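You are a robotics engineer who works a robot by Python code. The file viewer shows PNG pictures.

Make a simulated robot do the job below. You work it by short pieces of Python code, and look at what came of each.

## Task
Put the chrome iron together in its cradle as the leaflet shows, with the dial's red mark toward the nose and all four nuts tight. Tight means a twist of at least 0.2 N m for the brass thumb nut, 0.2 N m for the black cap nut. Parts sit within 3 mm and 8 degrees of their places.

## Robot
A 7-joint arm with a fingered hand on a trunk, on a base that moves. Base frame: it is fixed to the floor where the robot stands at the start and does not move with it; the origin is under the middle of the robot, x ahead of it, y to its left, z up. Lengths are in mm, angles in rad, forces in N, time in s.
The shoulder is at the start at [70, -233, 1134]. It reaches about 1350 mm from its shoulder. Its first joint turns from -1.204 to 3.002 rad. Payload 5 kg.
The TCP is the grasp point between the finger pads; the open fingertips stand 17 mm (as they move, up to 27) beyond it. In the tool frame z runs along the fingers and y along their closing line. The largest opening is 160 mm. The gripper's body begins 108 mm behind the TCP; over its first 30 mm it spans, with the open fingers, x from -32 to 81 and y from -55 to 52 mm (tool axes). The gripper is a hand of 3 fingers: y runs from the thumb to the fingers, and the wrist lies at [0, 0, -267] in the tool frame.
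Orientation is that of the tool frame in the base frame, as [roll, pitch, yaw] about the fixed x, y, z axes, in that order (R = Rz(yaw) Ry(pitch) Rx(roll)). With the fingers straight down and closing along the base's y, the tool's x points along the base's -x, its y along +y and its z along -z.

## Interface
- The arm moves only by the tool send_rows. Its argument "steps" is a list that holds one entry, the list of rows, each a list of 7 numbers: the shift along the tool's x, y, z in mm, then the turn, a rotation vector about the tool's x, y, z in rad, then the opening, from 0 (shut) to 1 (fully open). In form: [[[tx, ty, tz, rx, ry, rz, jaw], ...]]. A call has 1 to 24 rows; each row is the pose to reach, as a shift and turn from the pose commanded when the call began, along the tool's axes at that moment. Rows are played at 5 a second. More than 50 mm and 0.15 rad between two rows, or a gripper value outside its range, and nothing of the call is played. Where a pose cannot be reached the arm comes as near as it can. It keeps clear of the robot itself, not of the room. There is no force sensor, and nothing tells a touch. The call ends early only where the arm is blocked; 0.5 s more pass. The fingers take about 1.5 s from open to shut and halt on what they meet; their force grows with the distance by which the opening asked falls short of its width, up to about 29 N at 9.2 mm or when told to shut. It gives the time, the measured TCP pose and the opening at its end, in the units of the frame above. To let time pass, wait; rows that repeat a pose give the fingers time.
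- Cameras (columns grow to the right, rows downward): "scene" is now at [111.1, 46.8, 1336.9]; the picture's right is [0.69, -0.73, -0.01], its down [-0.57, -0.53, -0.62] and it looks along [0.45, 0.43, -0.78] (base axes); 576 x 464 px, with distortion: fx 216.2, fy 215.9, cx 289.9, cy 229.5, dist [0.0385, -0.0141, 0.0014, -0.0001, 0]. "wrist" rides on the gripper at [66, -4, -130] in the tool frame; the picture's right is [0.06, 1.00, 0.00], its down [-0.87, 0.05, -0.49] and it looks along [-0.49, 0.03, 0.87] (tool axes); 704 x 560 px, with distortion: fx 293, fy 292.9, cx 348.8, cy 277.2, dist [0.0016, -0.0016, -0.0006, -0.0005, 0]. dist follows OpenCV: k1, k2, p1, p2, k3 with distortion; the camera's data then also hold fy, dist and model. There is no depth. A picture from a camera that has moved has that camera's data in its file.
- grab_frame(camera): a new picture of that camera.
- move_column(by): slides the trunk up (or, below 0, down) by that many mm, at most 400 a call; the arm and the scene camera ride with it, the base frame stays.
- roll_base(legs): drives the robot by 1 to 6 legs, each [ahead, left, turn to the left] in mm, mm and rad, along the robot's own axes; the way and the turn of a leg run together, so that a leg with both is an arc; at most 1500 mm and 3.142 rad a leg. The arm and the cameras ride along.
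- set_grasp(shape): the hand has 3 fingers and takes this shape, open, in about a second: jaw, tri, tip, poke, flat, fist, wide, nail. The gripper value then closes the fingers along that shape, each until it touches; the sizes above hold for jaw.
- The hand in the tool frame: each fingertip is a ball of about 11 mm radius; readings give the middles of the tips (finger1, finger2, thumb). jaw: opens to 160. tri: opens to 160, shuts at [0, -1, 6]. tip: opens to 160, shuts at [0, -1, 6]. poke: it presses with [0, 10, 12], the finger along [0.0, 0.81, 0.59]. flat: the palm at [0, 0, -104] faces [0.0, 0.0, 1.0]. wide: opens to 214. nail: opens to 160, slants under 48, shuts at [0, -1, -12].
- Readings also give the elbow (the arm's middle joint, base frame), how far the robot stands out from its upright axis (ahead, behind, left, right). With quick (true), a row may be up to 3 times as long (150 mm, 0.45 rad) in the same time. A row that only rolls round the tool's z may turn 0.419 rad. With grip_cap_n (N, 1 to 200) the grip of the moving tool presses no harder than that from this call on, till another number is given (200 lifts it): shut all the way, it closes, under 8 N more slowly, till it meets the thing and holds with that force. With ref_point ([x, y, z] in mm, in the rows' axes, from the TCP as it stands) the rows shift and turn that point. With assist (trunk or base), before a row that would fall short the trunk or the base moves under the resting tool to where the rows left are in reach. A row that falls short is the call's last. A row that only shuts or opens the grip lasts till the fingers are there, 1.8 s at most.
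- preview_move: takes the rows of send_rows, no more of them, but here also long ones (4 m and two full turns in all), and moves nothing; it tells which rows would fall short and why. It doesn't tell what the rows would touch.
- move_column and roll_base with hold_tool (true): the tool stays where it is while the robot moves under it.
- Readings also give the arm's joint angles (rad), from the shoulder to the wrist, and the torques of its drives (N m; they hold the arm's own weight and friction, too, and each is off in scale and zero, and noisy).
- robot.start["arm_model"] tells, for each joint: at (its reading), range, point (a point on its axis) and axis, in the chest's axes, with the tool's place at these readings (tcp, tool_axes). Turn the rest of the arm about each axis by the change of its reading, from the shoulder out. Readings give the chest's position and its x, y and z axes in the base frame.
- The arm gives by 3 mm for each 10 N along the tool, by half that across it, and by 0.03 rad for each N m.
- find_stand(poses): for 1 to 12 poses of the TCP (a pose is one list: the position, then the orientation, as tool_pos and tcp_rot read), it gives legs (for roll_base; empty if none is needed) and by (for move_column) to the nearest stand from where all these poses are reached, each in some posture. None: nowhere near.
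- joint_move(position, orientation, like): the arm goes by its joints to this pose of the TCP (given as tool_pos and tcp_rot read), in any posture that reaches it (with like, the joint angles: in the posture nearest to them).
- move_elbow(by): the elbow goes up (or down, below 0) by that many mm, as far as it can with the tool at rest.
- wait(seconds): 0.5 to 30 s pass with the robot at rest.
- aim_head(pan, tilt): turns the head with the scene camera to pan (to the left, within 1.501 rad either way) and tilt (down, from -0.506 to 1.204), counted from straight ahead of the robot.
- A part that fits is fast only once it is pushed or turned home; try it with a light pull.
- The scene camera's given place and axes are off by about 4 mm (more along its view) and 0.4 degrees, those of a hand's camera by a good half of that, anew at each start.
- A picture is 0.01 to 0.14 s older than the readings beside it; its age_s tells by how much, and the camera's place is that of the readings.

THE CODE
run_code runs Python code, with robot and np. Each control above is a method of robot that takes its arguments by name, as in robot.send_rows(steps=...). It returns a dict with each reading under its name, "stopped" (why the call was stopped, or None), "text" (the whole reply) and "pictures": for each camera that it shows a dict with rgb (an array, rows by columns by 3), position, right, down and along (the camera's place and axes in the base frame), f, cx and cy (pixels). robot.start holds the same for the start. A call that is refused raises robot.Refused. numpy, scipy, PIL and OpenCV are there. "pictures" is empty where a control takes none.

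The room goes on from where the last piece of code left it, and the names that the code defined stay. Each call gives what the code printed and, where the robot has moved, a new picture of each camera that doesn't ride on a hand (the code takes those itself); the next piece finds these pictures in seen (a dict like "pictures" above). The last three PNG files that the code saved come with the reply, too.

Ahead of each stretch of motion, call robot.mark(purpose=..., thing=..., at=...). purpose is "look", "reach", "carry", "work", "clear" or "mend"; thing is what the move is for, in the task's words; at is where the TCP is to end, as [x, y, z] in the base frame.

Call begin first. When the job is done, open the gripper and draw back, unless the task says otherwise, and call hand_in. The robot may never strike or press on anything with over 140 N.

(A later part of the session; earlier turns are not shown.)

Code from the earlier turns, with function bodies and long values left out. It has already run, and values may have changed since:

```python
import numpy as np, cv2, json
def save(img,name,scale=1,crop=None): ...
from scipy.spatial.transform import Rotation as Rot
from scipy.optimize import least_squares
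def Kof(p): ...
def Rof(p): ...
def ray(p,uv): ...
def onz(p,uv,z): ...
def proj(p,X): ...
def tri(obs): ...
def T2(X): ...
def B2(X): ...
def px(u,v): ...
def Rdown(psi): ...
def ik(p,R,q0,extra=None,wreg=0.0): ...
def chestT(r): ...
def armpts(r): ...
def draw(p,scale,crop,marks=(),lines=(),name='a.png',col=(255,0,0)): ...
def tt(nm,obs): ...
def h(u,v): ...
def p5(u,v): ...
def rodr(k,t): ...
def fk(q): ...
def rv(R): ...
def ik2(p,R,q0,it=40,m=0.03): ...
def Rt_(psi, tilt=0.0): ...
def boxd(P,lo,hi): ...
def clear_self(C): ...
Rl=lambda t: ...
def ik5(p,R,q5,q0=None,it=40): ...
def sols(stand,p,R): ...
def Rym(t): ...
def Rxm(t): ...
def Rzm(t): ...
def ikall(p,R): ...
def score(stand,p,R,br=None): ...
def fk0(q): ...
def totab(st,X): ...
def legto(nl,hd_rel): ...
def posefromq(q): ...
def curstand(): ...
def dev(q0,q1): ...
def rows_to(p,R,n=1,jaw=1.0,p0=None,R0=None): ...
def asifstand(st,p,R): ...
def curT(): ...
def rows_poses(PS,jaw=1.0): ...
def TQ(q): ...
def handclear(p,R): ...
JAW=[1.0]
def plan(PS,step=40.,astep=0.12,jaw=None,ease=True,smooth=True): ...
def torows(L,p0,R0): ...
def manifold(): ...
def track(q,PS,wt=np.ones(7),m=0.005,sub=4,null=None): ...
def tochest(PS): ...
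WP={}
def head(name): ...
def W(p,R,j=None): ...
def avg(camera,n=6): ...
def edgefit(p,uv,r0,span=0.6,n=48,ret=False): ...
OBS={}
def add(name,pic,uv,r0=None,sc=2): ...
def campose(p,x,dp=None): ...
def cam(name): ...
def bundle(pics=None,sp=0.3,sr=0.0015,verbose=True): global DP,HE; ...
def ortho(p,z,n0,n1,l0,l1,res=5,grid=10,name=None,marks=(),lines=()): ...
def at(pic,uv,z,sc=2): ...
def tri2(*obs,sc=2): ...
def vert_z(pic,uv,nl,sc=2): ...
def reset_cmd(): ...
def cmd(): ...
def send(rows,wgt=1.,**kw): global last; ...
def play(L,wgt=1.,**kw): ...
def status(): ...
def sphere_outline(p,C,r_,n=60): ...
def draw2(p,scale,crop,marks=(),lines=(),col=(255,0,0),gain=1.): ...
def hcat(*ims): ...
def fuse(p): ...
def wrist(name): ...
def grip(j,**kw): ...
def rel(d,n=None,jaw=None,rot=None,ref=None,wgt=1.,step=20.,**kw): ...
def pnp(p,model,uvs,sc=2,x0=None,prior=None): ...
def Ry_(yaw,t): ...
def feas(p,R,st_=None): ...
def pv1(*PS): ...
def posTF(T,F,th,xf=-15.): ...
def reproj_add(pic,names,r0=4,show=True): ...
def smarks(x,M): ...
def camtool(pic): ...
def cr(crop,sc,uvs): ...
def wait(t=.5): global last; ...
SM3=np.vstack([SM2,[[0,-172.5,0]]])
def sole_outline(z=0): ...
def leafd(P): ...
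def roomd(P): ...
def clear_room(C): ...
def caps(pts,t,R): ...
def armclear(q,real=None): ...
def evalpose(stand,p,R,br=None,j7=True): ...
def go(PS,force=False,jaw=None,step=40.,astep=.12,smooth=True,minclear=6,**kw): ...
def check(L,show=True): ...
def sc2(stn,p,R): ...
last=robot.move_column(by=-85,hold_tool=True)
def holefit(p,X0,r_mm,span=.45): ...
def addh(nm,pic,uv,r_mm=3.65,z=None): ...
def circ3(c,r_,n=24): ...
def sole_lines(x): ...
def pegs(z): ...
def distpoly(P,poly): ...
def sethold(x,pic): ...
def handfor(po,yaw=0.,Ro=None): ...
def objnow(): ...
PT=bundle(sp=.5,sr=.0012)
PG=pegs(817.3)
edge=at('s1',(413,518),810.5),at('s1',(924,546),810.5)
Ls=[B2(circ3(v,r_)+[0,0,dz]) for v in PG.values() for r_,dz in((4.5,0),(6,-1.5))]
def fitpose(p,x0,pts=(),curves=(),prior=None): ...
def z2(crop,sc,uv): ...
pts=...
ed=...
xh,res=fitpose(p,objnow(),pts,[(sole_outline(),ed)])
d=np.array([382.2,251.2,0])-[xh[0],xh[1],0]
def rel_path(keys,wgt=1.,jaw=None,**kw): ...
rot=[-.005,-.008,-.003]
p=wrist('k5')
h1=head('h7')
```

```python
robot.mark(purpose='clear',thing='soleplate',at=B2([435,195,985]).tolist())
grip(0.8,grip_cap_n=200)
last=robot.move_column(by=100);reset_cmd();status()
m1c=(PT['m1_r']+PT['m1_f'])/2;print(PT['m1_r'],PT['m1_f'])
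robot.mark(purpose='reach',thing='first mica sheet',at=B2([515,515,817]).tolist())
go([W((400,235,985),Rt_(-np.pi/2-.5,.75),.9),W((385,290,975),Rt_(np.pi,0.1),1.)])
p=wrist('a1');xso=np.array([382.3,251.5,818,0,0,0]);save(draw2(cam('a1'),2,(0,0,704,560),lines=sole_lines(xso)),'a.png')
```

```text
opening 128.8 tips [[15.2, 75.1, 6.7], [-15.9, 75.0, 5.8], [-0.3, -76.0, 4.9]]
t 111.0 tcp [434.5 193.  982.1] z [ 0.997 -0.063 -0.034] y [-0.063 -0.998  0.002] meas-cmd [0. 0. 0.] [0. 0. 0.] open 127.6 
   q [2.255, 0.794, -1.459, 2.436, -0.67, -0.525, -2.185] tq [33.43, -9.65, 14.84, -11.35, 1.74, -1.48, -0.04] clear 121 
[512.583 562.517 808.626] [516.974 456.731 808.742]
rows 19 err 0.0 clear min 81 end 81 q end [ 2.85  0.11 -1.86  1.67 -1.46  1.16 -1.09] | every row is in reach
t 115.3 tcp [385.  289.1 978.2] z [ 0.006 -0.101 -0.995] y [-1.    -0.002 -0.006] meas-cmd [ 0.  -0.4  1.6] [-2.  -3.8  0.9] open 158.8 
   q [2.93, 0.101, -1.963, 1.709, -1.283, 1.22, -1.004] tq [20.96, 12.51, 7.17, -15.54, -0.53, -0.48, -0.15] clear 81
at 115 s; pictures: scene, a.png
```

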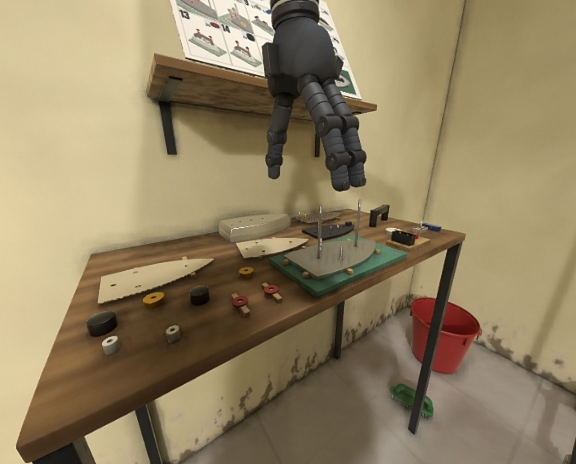

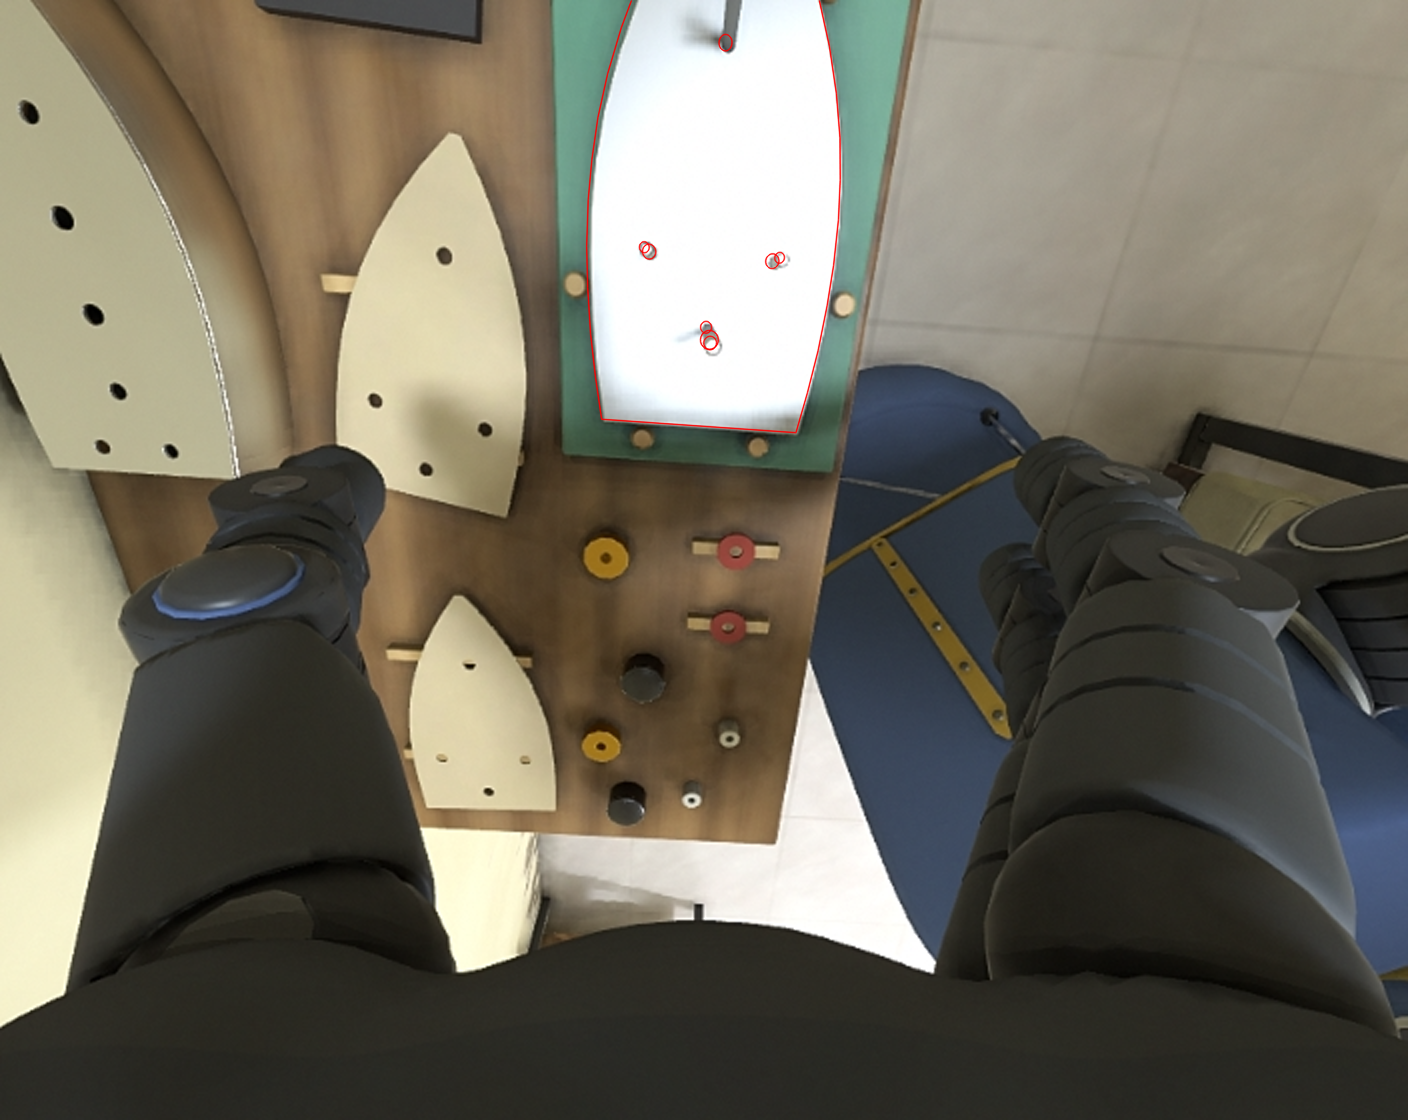

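```python
import inspect
status()
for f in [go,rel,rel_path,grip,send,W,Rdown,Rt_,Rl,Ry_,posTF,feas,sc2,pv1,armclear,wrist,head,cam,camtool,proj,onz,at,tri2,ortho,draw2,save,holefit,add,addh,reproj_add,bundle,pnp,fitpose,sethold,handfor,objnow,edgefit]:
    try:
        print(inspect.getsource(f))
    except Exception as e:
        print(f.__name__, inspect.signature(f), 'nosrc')
```

```text
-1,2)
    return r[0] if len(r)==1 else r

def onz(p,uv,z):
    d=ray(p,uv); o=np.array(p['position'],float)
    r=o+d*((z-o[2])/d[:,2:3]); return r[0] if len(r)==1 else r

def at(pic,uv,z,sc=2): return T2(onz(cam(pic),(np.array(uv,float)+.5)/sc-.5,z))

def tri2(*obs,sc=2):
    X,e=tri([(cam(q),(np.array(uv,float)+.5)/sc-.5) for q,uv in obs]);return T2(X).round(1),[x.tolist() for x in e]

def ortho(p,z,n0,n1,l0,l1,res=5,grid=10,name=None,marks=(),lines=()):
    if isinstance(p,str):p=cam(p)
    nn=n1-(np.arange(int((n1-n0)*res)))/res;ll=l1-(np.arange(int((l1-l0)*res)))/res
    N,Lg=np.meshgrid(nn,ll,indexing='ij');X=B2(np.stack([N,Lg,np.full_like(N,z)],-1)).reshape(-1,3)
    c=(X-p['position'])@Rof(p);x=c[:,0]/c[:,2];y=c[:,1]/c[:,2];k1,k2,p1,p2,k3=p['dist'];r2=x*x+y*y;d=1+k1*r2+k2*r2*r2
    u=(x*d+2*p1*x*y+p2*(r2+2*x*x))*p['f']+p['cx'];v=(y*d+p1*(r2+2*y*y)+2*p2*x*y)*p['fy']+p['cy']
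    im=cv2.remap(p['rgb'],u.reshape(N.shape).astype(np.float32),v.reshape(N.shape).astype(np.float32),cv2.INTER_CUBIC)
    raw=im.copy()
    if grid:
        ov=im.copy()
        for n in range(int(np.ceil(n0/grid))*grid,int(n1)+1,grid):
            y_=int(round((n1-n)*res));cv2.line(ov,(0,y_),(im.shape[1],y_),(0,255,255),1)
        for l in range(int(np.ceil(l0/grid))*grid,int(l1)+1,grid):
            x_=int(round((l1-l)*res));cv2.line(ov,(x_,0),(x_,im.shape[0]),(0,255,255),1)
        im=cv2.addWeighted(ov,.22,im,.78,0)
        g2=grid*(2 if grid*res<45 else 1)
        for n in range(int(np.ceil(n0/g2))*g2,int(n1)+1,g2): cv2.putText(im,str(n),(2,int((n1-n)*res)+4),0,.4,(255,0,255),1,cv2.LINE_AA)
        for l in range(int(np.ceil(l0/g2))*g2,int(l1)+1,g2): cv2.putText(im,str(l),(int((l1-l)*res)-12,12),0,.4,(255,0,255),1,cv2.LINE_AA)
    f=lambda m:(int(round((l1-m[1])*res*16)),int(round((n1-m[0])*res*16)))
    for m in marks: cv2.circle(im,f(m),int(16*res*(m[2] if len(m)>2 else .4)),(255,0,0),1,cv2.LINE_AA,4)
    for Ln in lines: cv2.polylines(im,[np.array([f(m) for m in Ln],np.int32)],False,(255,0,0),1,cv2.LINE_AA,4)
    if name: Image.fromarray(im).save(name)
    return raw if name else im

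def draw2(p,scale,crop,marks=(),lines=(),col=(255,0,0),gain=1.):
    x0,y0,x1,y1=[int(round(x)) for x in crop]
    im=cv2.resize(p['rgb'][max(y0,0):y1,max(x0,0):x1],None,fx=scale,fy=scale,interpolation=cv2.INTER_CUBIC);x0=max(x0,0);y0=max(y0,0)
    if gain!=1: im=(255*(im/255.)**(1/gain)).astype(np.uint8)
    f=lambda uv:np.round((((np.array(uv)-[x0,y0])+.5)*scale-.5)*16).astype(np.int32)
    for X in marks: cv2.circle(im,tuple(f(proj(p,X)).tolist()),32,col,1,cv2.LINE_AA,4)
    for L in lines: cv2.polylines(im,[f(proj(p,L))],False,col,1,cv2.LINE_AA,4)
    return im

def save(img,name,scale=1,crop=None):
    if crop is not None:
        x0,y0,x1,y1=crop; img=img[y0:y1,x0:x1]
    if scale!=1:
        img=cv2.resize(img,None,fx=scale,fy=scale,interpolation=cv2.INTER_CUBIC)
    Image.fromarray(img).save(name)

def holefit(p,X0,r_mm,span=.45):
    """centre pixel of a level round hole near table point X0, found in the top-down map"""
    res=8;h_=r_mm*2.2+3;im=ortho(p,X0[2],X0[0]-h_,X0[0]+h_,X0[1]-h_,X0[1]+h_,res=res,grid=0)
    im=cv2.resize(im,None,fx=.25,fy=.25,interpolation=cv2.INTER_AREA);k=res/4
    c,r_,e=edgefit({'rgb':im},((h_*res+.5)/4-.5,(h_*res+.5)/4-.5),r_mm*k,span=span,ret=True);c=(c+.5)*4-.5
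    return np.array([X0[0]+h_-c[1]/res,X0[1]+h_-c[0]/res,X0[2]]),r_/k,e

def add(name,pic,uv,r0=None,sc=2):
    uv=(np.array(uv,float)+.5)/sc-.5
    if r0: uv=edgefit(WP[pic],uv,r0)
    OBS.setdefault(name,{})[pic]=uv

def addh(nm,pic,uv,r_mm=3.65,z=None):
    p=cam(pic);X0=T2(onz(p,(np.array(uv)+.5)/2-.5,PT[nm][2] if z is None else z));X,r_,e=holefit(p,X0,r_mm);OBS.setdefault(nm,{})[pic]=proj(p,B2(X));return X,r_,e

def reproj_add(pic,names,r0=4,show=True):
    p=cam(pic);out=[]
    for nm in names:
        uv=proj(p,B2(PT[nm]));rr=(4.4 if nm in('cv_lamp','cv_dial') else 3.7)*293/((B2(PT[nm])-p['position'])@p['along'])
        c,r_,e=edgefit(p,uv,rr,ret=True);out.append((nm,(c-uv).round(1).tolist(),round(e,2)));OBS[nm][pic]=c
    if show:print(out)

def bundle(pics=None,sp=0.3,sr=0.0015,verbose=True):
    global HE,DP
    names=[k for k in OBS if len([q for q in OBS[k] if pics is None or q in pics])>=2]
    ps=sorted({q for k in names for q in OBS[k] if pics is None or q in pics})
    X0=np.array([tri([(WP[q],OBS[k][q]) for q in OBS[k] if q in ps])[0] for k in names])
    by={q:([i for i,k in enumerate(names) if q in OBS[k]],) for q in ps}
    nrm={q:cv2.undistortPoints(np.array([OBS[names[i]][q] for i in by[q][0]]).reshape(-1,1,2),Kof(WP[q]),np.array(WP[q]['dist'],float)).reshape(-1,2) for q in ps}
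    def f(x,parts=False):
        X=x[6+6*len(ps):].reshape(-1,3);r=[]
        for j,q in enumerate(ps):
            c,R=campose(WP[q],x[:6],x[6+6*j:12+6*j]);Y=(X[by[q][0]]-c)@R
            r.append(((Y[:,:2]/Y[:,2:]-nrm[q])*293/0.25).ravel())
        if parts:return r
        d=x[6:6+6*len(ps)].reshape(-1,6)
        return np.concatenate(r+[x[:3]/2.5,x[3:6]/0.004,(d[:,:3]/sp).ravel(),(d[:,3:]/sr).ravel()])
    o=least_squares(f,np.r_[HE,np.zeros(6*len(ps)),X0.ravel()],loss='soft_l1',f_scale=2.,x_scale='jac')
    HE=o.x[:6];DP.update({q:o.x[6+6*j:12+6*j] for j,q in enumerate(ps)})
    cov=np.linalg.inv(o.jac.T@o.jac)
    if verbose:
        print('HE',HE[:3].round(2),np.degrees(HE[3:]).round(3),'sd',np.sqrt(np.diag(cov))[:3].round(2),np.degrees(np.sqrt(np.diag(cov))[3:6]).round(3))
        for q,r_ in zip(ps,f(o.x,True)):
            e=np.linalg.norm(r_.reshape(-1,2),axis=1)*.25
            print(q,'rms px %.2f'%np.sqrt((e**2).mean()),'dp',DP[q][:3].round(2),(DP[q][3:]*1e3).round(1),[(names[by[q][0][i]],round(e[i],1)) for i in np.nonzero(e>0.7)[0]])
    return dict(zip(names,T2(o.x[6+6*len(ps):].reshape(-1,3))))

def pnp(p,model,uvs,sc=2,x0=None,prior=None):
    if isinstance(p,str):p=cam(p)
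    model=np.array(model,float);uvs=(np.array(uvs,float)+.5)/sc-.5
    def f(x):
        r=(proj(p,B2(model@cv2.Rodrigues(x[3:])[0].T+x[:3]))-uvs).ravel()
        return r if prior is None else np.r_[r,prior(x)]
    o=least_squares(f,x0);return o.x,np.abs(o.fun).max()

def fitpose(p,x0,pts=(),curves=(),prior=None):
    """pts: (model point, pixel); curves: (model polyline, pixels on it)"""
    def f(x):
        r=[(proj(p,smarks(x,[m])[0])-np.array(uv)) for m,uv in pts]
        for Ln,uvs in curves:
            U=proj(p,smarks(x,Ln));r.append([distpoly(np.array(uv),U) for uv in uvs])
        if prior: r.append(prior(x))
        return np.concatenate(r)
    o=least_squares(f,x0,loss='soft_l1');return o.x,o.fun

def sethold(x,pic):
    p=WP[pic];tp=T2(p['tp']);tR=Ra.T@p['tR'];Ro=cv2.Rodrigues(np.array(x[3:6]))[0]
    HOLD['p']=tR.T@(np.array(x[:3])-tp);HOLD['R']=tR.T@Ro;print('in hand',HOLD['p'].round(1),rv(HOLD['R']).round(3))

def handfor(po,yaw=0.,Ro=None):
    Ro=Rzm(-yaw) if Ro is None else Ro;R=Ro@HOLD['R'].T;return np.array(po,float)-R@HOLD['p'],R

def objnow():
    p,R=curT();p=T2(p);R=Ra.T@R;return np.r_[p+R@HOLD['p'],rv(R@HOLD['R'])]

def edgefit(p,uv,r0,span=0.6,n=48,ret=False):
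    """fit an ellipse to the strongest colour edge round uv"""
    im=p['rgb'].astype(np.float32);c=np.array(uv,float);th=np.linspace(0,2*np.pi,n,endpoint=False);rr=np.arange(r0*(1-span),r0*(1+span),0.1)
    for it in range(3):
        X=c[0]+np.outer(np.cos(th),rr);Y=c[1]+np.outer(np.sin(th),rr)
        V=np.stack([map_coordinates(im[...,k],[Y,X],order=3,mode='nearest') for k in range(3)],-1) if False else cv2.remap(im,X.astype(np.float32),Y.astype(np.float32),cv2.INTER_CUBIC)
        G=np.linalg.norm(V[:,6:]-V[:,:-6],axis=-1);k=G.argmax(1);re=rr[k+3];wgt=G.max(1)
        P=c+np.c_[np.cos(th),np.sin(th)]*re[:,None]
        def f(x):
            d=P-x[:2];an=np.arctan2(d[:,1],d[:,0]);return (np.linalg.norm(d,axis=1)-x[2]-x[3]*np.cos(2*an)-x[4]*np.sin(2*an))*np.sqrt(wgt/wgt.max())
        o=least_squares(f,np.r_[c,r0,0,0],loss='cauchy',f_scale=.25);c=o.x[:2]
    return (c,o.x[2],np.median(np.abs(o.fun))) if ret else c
at 115 s; pictures: none, as the robot has not moved
```

```python
status()
```

```text
t 115.3 tcp [385.  289.1 978.2] z [ 0.006 -0.101 -0.995] y [-1.    -0.002 -0.006] meas-cmd [ 0.  -0.4  1.6] [-2.  -3.8  0.9] open 158.8 
   q [2.93, 0.101, -1.963, 1.709, -1.283, 1.22, -1.004] tq [20.96, 12.51, 7.17, -15.54, -0.53, -0.48, -0.15] clear 81 
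at 115 s; pictures: none, as the robot has not moved
```

```python
print(list(WP.keys()))
save(WP['a1']['rgb'],'a1.png',2)
h=head('h20'); save(WP['h20']['rgb'],'h.png',2)
```

```text
['w1', 'w2', 'h2', 'leaf', 's1', 's2', 's3', 'g1', 'g1b', 'g2', 'h', 'g3', 'g4', 'g5', 'g6', 'g7', 'g8', 'g9', 'h3', 'g10', 'g11', 'g12', 'g13', 'k1', 'k2', 'h4', 'k3', 'h5', 'k4', 'h6', 'k5', 'h7', 'a1']
at 115 s; pictures: a1.png, h.png
```

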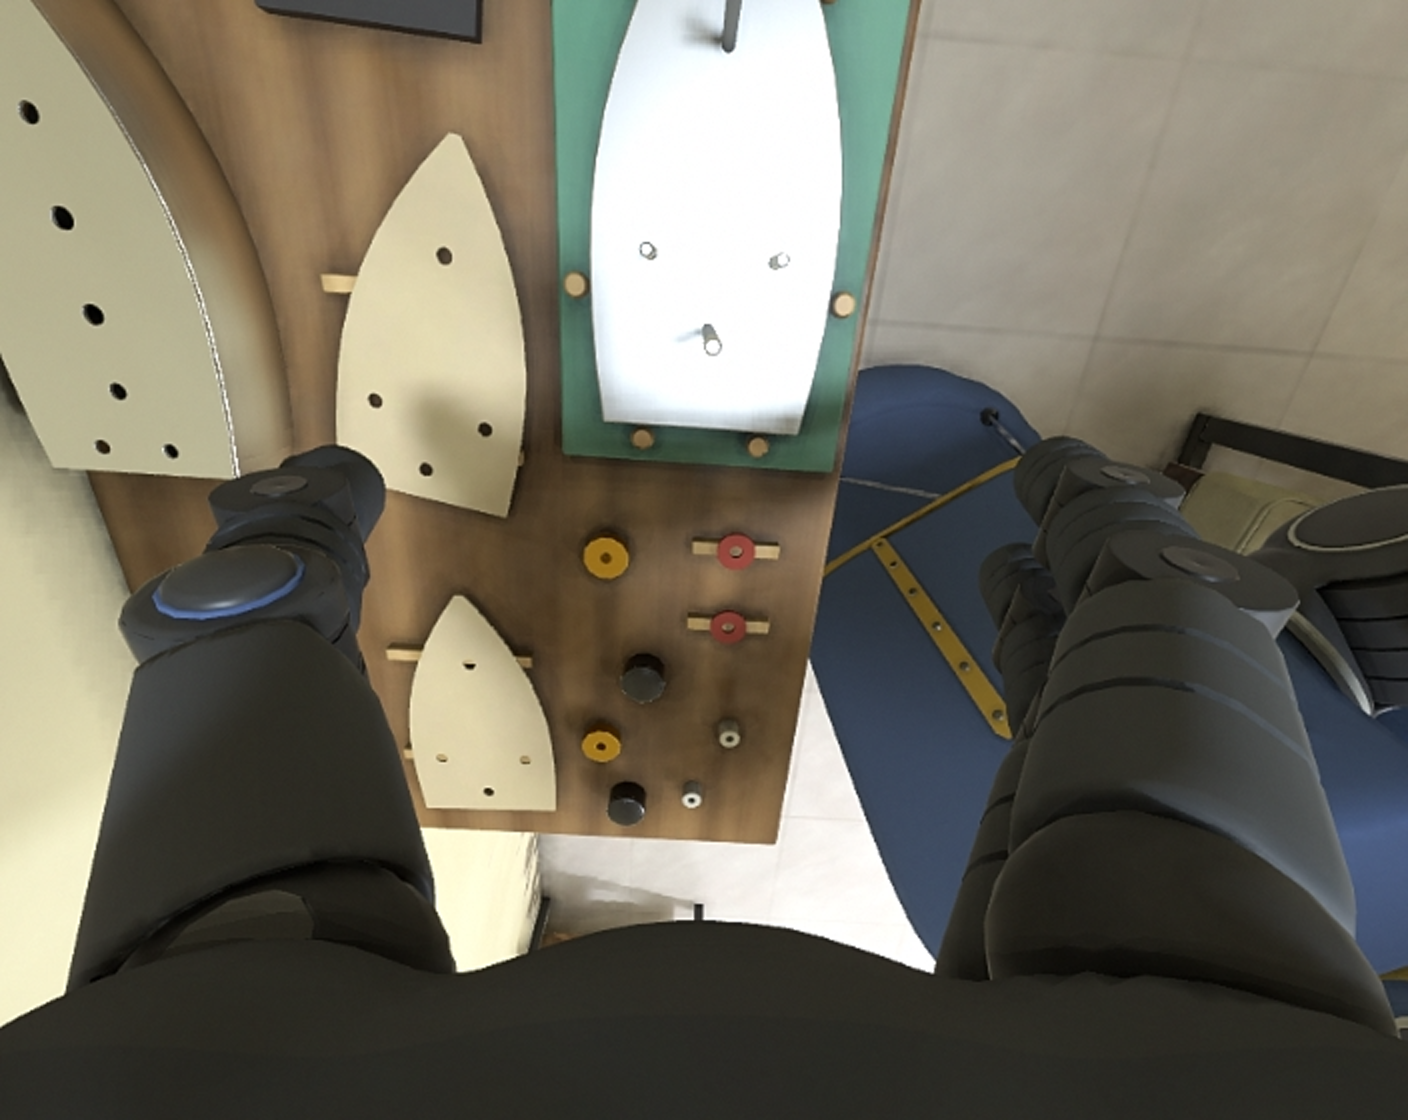

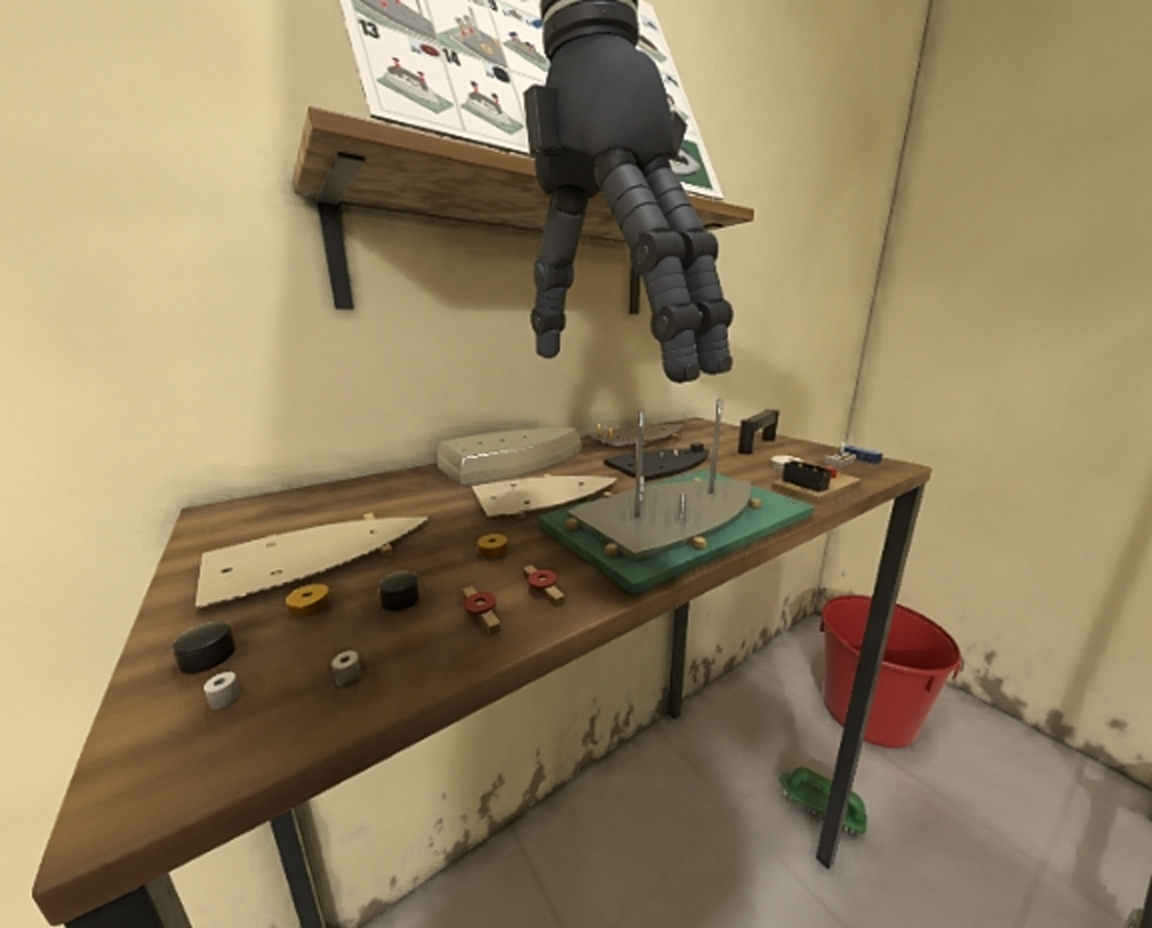

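```python
for nm,uv in dict(cv_p1=(104,447),cv_p2=(171,451),cv_r=(118,391),cv_lamp=(93,314),cv_dial=(62,217),cv_f=(29,112),m1_f=(469,665),m1_r=(488,791),m1_a=(442,758),m1_b=(525,760)).items():
    if nm=='m1_f': continue
    X,r_,e=addh(nm,'a1',uv,4.4 if nm in('cv_lamp','cv_dial') else 3.65);print(nm,(X-PT[nm]).round(2),round(r_,2),round(e,2))
add('nut1','a1',(601,746));add('nut2','a1',(606,557))
PT=bundle(sp=.5,sr=.0012)
for nm,uv in dict(m2n_r=(426,469),m2n_a=(376,401),m2n_b=(485,429),m2n_f=(445,255)).items():
    print(nm,addh(nm,'a1',uv,z=808.8))
p=cam('a1')
hcat([draw2(p,8,(310,110,410,190),lines=sole_lines(xso)),draw2(p,8,(310,110,410,190))]) if False else None
save(np.hstack([draw2(p,7,(310,110,410,190),lines=sole_lines(xso),gain=.4),draw2(p,7,(310,110,410,190),gain=.4)]),'o.png')
ortho('a1',809,320,600,330,610,res=4,name='o2.png');
```

```text
cv_p1 [-1.13  1.53  0.  ] 3.36 0.17
cv_p2 [-0.79  1.46  0.  ] 3.31 0.22
cv_r [-0.67  1.54  0.  ] 3.63 0.18
cv_lamp [-0.84  1.55  0.  ] 4.27 0.21
cv_dial [-0.63  1.42  0.  ] 4.36 0.19
cv_f [-1.09  1.48  0.  ] 3.6 0.18
m1_r [-1.58  1.26  0.  ] 3.49 0.22
m1_a [-1.71  1.18  0.  ] 3.71 0.17
m1_b [-1.76  1.65  0.  ] 3.77 0.19
HE [ 0.57  1.96 -2.39] [-0.236  0.095 -0.191] sd [0.64 0.48 0.67] [0.08  0.051 0.071]
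a1 rms px 0.17 dp [ 0.18 -0.01 -0.21] [-0.1 -0.1 -1.1] []
g13 rms px 0.17 dp [ 0.46 -0.09 -0.71] [-0.1 -0.1  0. ] []
g4 rms px 0.22 dp [-0.12 -0.25  0.36] [-0.   0.1  0.5] []
g6 rms px 0.16 dp [-0.33  0.05  0.4 ] [ 0.2  0.8 -0.1] []
k1 rms px 0.31 dp [-0.22  0.05 -0.27] [ 1.4  2.9 -0.7] []
k4 rms px 0.12 dp [ 0.26 -0.29  0.13] [-0.2 -0.6 -0.8] []
leaf rms px 0.15 dp [-0.04 -0.17  0.  ] [-0.6  0.1  0.1] []
s1 rms px 0.13 dp [-0.35  0.29  0.42] [-0.1 -0.7  0.9] []
s2 rms px 0.22 dp [-0.21  0.63  0.07] [ 0.6 -0.3  0.7] []
s3 rms px 0.24 dp [ 0.35 -0.22 -0.31] [-0.2 -0.3 -0.4] []
w2 rms px 0.23 dp [0.04 0.08 0.04] [-0.1 -0.5  0.7] []
m2n_r (array([528.183, 333.035, 808.8  ]), np.float64(3.5151718152613727), np.float64(0.2440643565364683))
m2n_a (array([549.723, 298.291, 808.8  ]), np.float64(3.4777043959066822), np.float64(0.1531180405417779))
m2n_b (array([494.899, 309.244, 808.8  ]), np.float64(3.5358156640874414), np.float64(0.23890732050454383))
m2n_f (array([507.203, 229.11 , 808.8  ]), np.float64(3.5781592712517956), np.float64(0.16221880279007397))
at 115 s; pictures: o.png, o2.png
```

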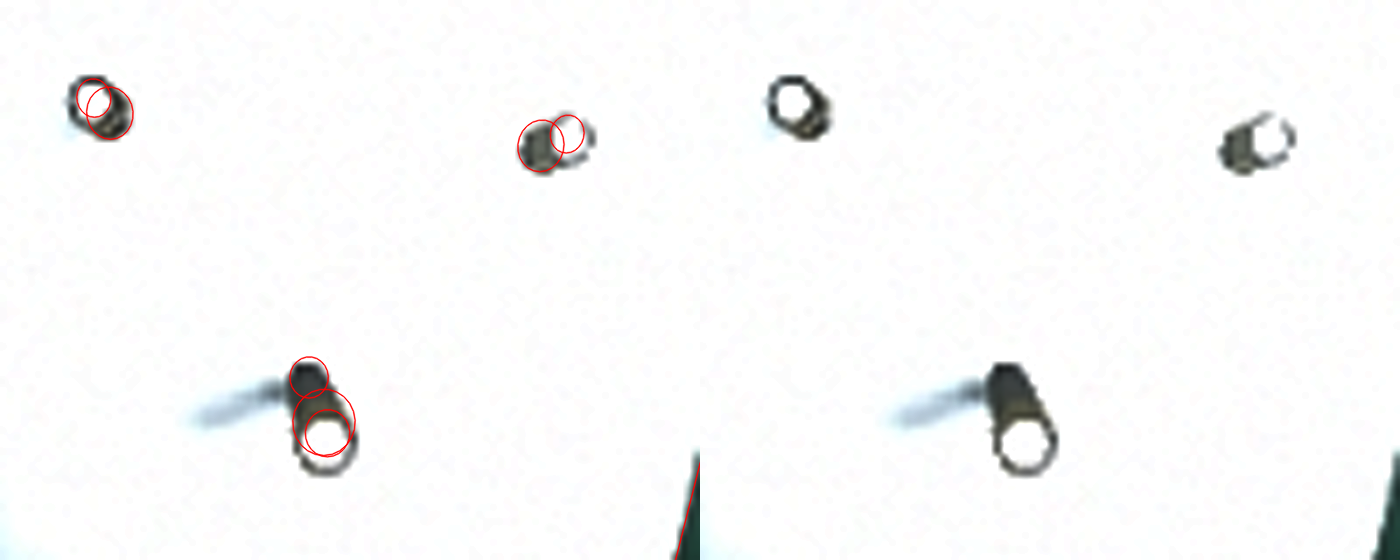

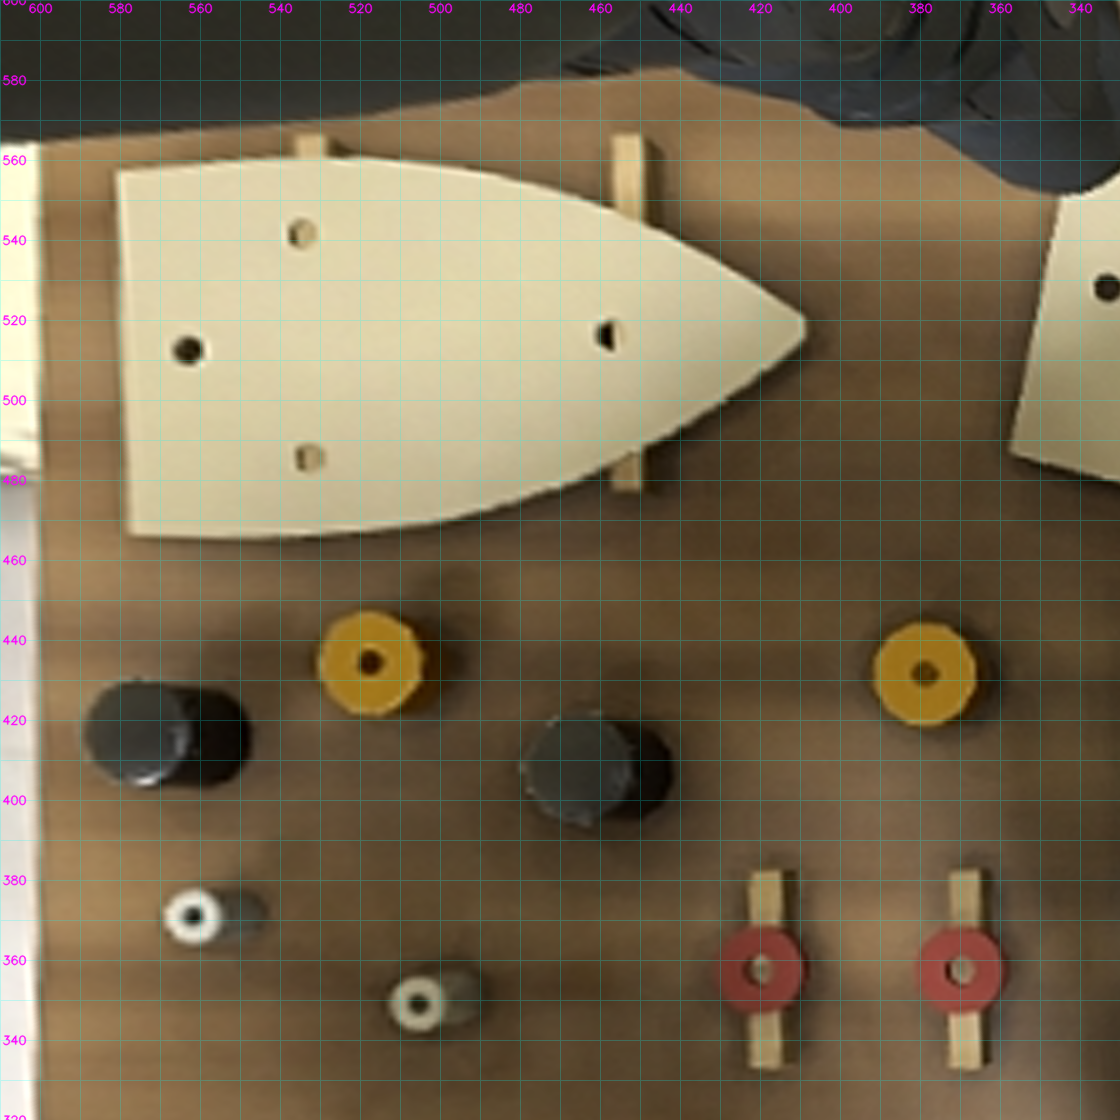

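```python
def Rx_(d): return Rot.from_rotvec([d,0,0]).as_matrix()
def platepose(r,f):
    d=(f-r)[:2];d/=np.linalg.norm(d);return d,np.arctan2(d[0],-d[1])
d1,yaw1=platepose(PT['m1_r'],PT['m1_f']);print(PT['m1_r'],PT['m1_f'],PT['m1_a'],PT['m1_b'],yaw1,PT['nut1'])
Rg=Rdown(np.pi+yaw1)@Rx_(-.0129)
cg=PT['m1_r'][:2]+46.5*d1
print(cg)
robot.mark(purpose='reach',thing='first mica sheet',at=B2([cg[0],cg[1],817]).tolist())
go([W([440,440,950],Rt_(np.pi+yaw1/2,.04),.85),W([cg[0]-4,cg[1]-3,890],Rg,.68),W([cg[0],cg[1],850],Rg,.64)])
p=wrist('a2');save(p['rgb'],'w.png',2);print(last['fingertips'])
```

```text
[512.66  563.592 808.464] [517.025 457.687 808.818] [541.914 534.689 809.034] [485.887 532.492 808.845] 0.04119225755163077 [433.747 515.339 811.131]
[514.575 517.132]
rows 10 err 0.0 clear min 19 end 25 q end [ 2.66 -0.18 -1.59  1.62 -1.16  1.05 -0.51] | every row is in reach
t 118.2 tcp [516.1 519.1 848.5] z [-0.013  0.001 -1.   ] y [-0.999 -0.038  0.013] meas-cmd [ 0.6  1.2 -0.1] [-1.6 -1.8 -1.1] open 101.5 
   q [2.649, -0.175, -1.583, 1.621, -1.175, 1.042, -0.508] tq [25.76, 27.54, 11.12, -14.03, -0.02, -0.03, -0.09] clear 27 
[[15.4, 62.4, 6.7], [-14.6, 61.4, 5.9], [1.1, -63.0, 5.2]]
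at 118 s; pictures: scene, w.png
```

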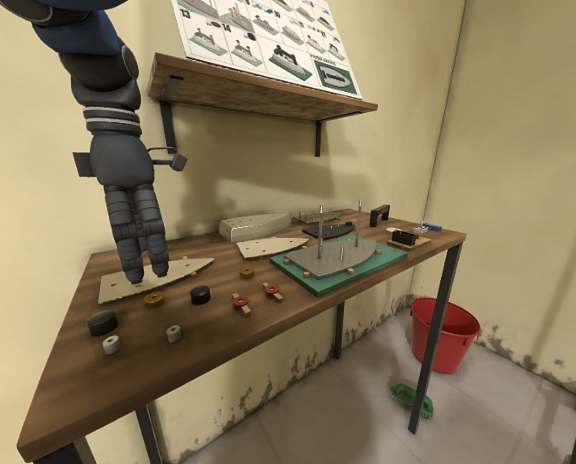

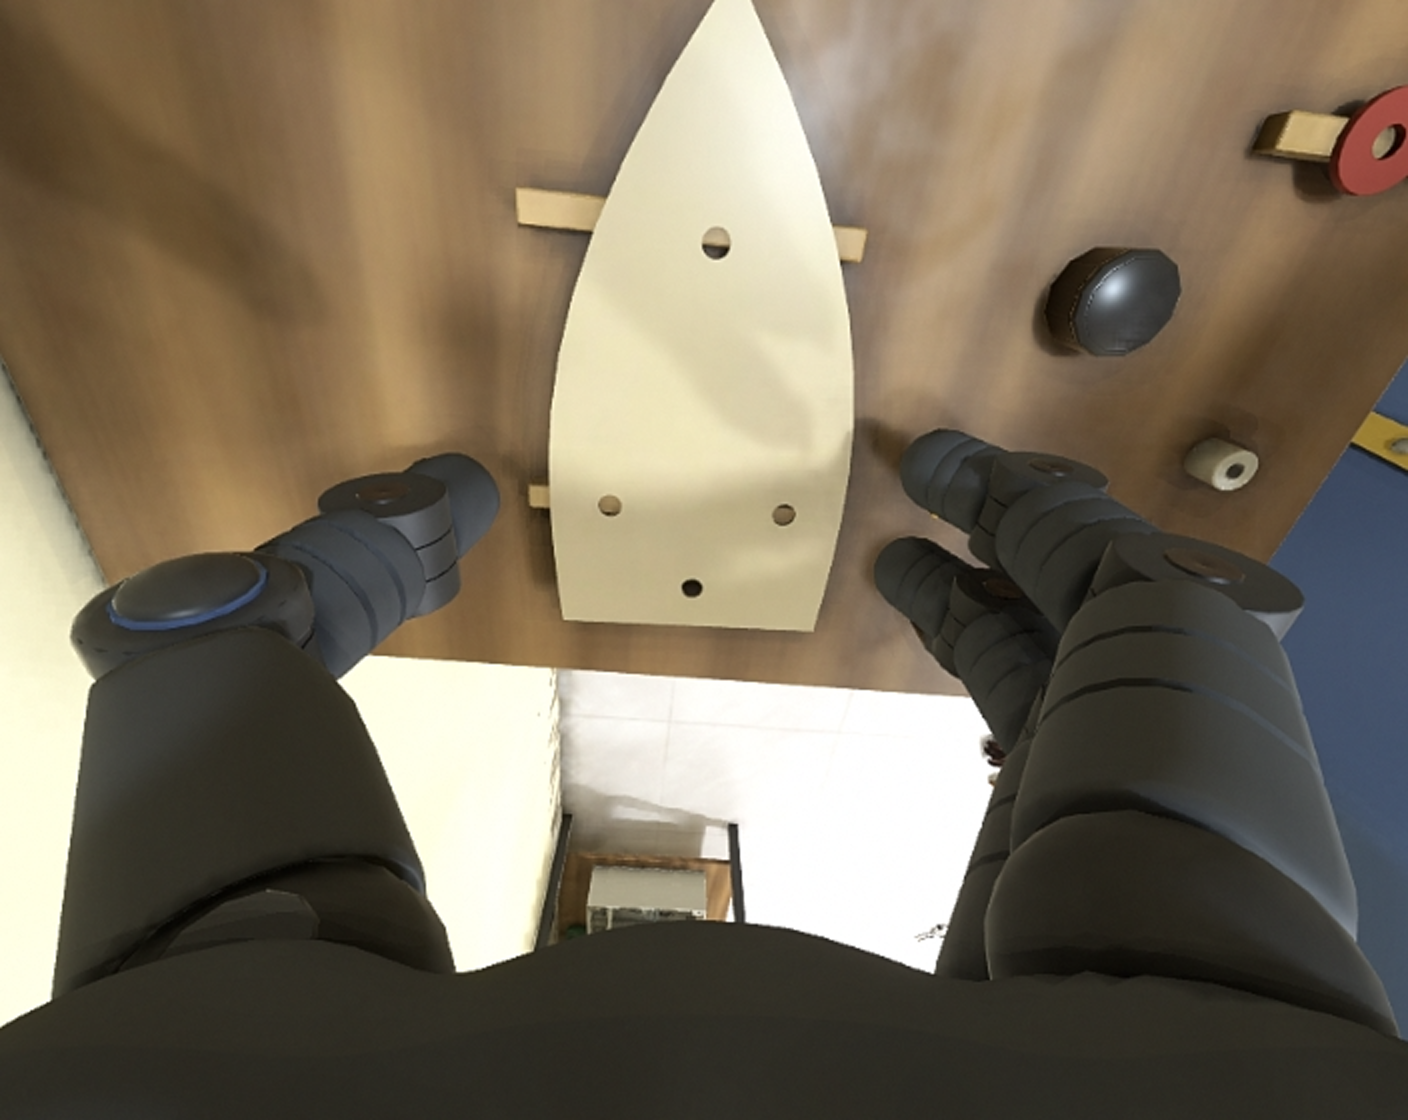

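```python
for nm,uv in dict(m1_f=(716,243),m1_r=(691,588),m1_a=(609,505),m1_b=(784,514)).items():
    X,r_,e=addh(nm,'a2',uv);print(nm,(X-PT[nm]).round(2),round(r_,2),round(e,2))
PT=bundle(sp=.5,sr=.0012)
print([PT[k].round(2) for k in('m1_r','m1_f','m1_a','m1_b')])
def tipsT(pic=None):
    if pic is None: p,R=curT();t=np.array(last['fingertips'])
    else: p,R,t=WP[pic]['tp'],WP[pic]['tR'],WP[pic]['tips']
    return T2(t@R.T+p)
print(tipsT().round(1))
pc=cam('a2');pt_=camtool('a2');print(T2(pc['position']-pt_['position']))
ortho('a2',809,400,600,400,600,res=5,name='o2.png',marks=[list(t[:2])+[10.7] for t in tipsT()]+[list(PT['nut1'][:2])+[13]]);
def ball(pc_,c,r=11):
    d=c-pc_['position'];d/=np.linalg.norm(d);u=np.cross(d,[0,0,1.]);u/=np.linalg.norm(u);v=np.cross(d,u);th=np.linspace(0,2*np.pi,40)
    return c+r*(np.outer(np.cos(th),u)+np.outer(np.sin(th),v))
save(draw2(pt_,4,(180,180,520,330),lines=[ball(pt_,B2(t)) for t in tipsT()],gain=1.5),'o.png')
```

```text
m1_f [-0.54  1.22  0.  ] 3.74 0.05
m1_r [-0.37  2.1   0.  ] 3.66 0.13
m1_a [-0.28  1.67  0.  ] 3.74 0.12
m1_b [-0.54  1.75  0.  ] 3.79 0.11
HE [ 0.17  1.58 -2.57] [-0.257  0.101 -0.185] sd [0.54 0.42 0.65] [0.079 0.049 0.07 ]
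a1 rms px 0.18 dp [-0.03  0.28 -0.06] [ 0.5  0.2 -0.8] []
a2 rms px 0.11 dp [ 0.32 -0.32 -0.55] [-0.6 -0.4  0.4] []
g13 rms px 0.16 dp [ 0.45 -0.12 -0.62] [-0.  -0.  -0.1] []
g4 rms px 0.23 dp [-0.29 -0.18  0.46] [-0.   0.2  0.4] []
g6 rms px 0.17 dp [-0.49  0.12  0.5 ] [ 0.2  0.9 -0.2] []
k1 rms px 0.30 dp [-0.16  0.04 -0.3 ] [ 1.5  3.  -0.6] []
k4 rms px 0.12 dp [ 0.31 -0.3   0.11] [-0.2 -0.6 -0.9] []
leaf rms px 0.15 dp [ 0.03 -0.16 -0.01] [-0.5 -0.2  0.1] []
s1 rms px 0.13 dp [-0.42  0.22  0.53] [-0.1 -0.7  0.9] []
s2 rms px 0.21 dp [-0.2   0.63  0.15] [ 0.7 -0.3  0.5] []
s3 rms px 0.25 dp [ 0.4  -0.23 -0.31] [-0.1 -0.2 -0.5] []
w2 rms px 0.23 dp [0.07 0.09 0.07] [-0.  -0.7  0.7] []
[array([512.91, 563.96, 808.99]), array([517.2 , 458.06, 809.07]), array([542.13, 535.08, 809.32]), array([486.13, 532.89, 809.21])]
[[454.2 501.3 842.6]
 [454.1 531.4 843.4]
 [579.  520.4 842.5]]
[ 0.895 -0.721 -0.494]
at 118 s; pictures: o2.png, o.png
```

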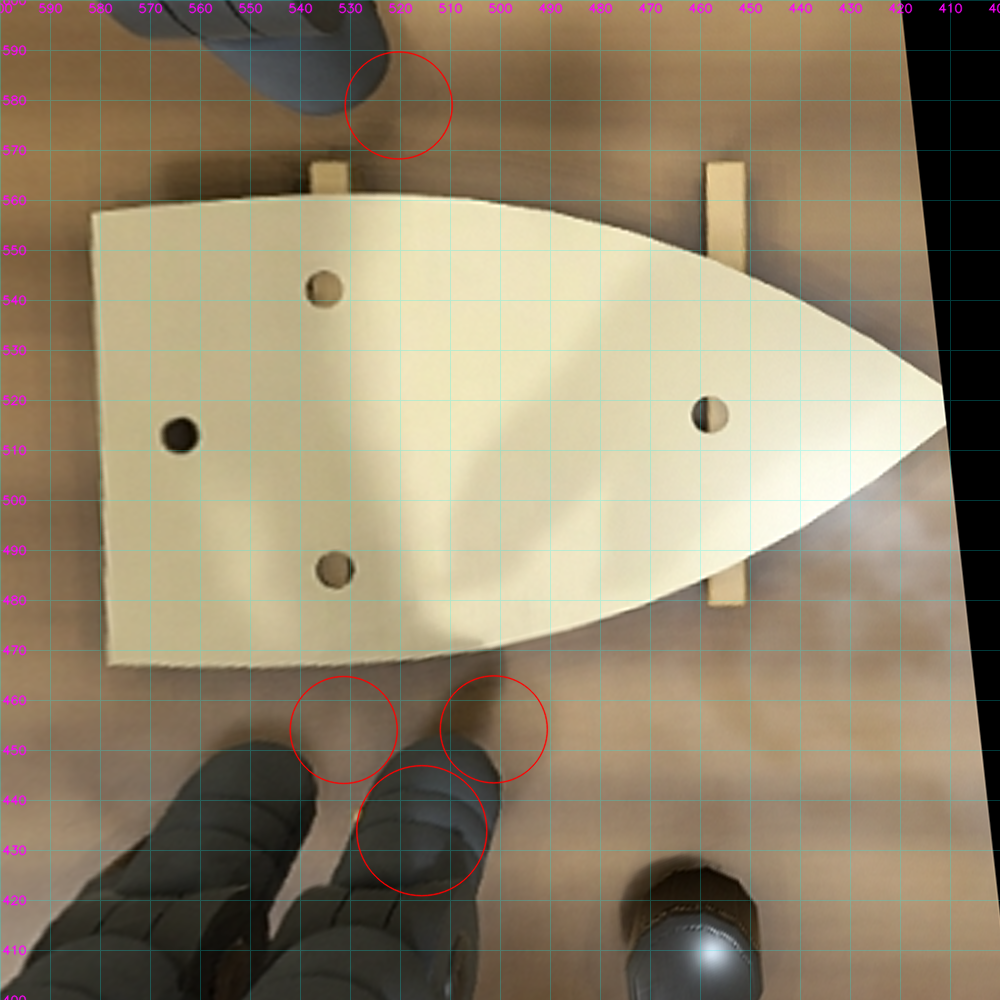

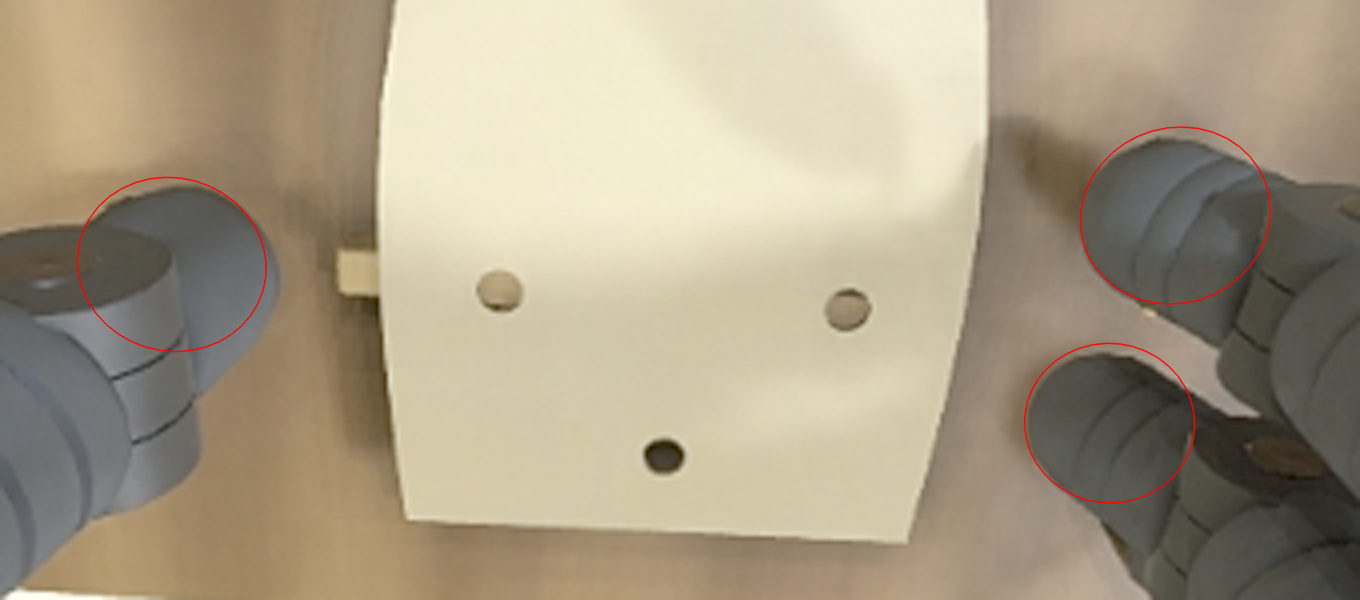

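```python
rel_path([([.5,-1,-12],),([.5,-1,-24],),([.5,-1,-31],)])
print(tipsT().round(1))
grip(0,grip_cap_n=10);wait(.7)
p=wrist('a3');save(p['rgb'],'w.png',2);print(tipsT().round(1))
```

```text
t 119.1 tcp [515.3 516.4 817. ] z [-0.013  0.001 -1.   ] y [-0.999 -0.038  0.013] meas-cmd [-0.5 -0.3 -0.3] [-0.8 -1.8 -1.3] open 100.9 
   q [2.602, -0.173, -1.573, 1.669, -1.157, 0.983, -0.461] tq [28.75, 25.88, 11.18, -12.41, -0.03, -0.08, -0.13] clear 35 
[[453.4 498.6 811.1]
 [453.3 529.  812.2]
 [578.2 517.7 811. ]]
opening 88.9 tips [[15.4, 50.7, 5.4], [-14.6, 54.9, 5.9], [-0.5, -58.9, 5.7]]
120.9 opening 84.1 tips [[14.7, 50.4, 6.2], [-14.6, 51.0, 5.3], [0.1, -55.8, 5.2]] tq [26.84, 23.41, 10.53, -12.35, 0.15, -0.09, -0.04] [515.6 516.8 819.3]
[[465.8 500.2 813.7]
 [464.1 529.5 814.7]
 [571.3 518.8 813.4]]
at 121 s; pictures: scene, w.png
```

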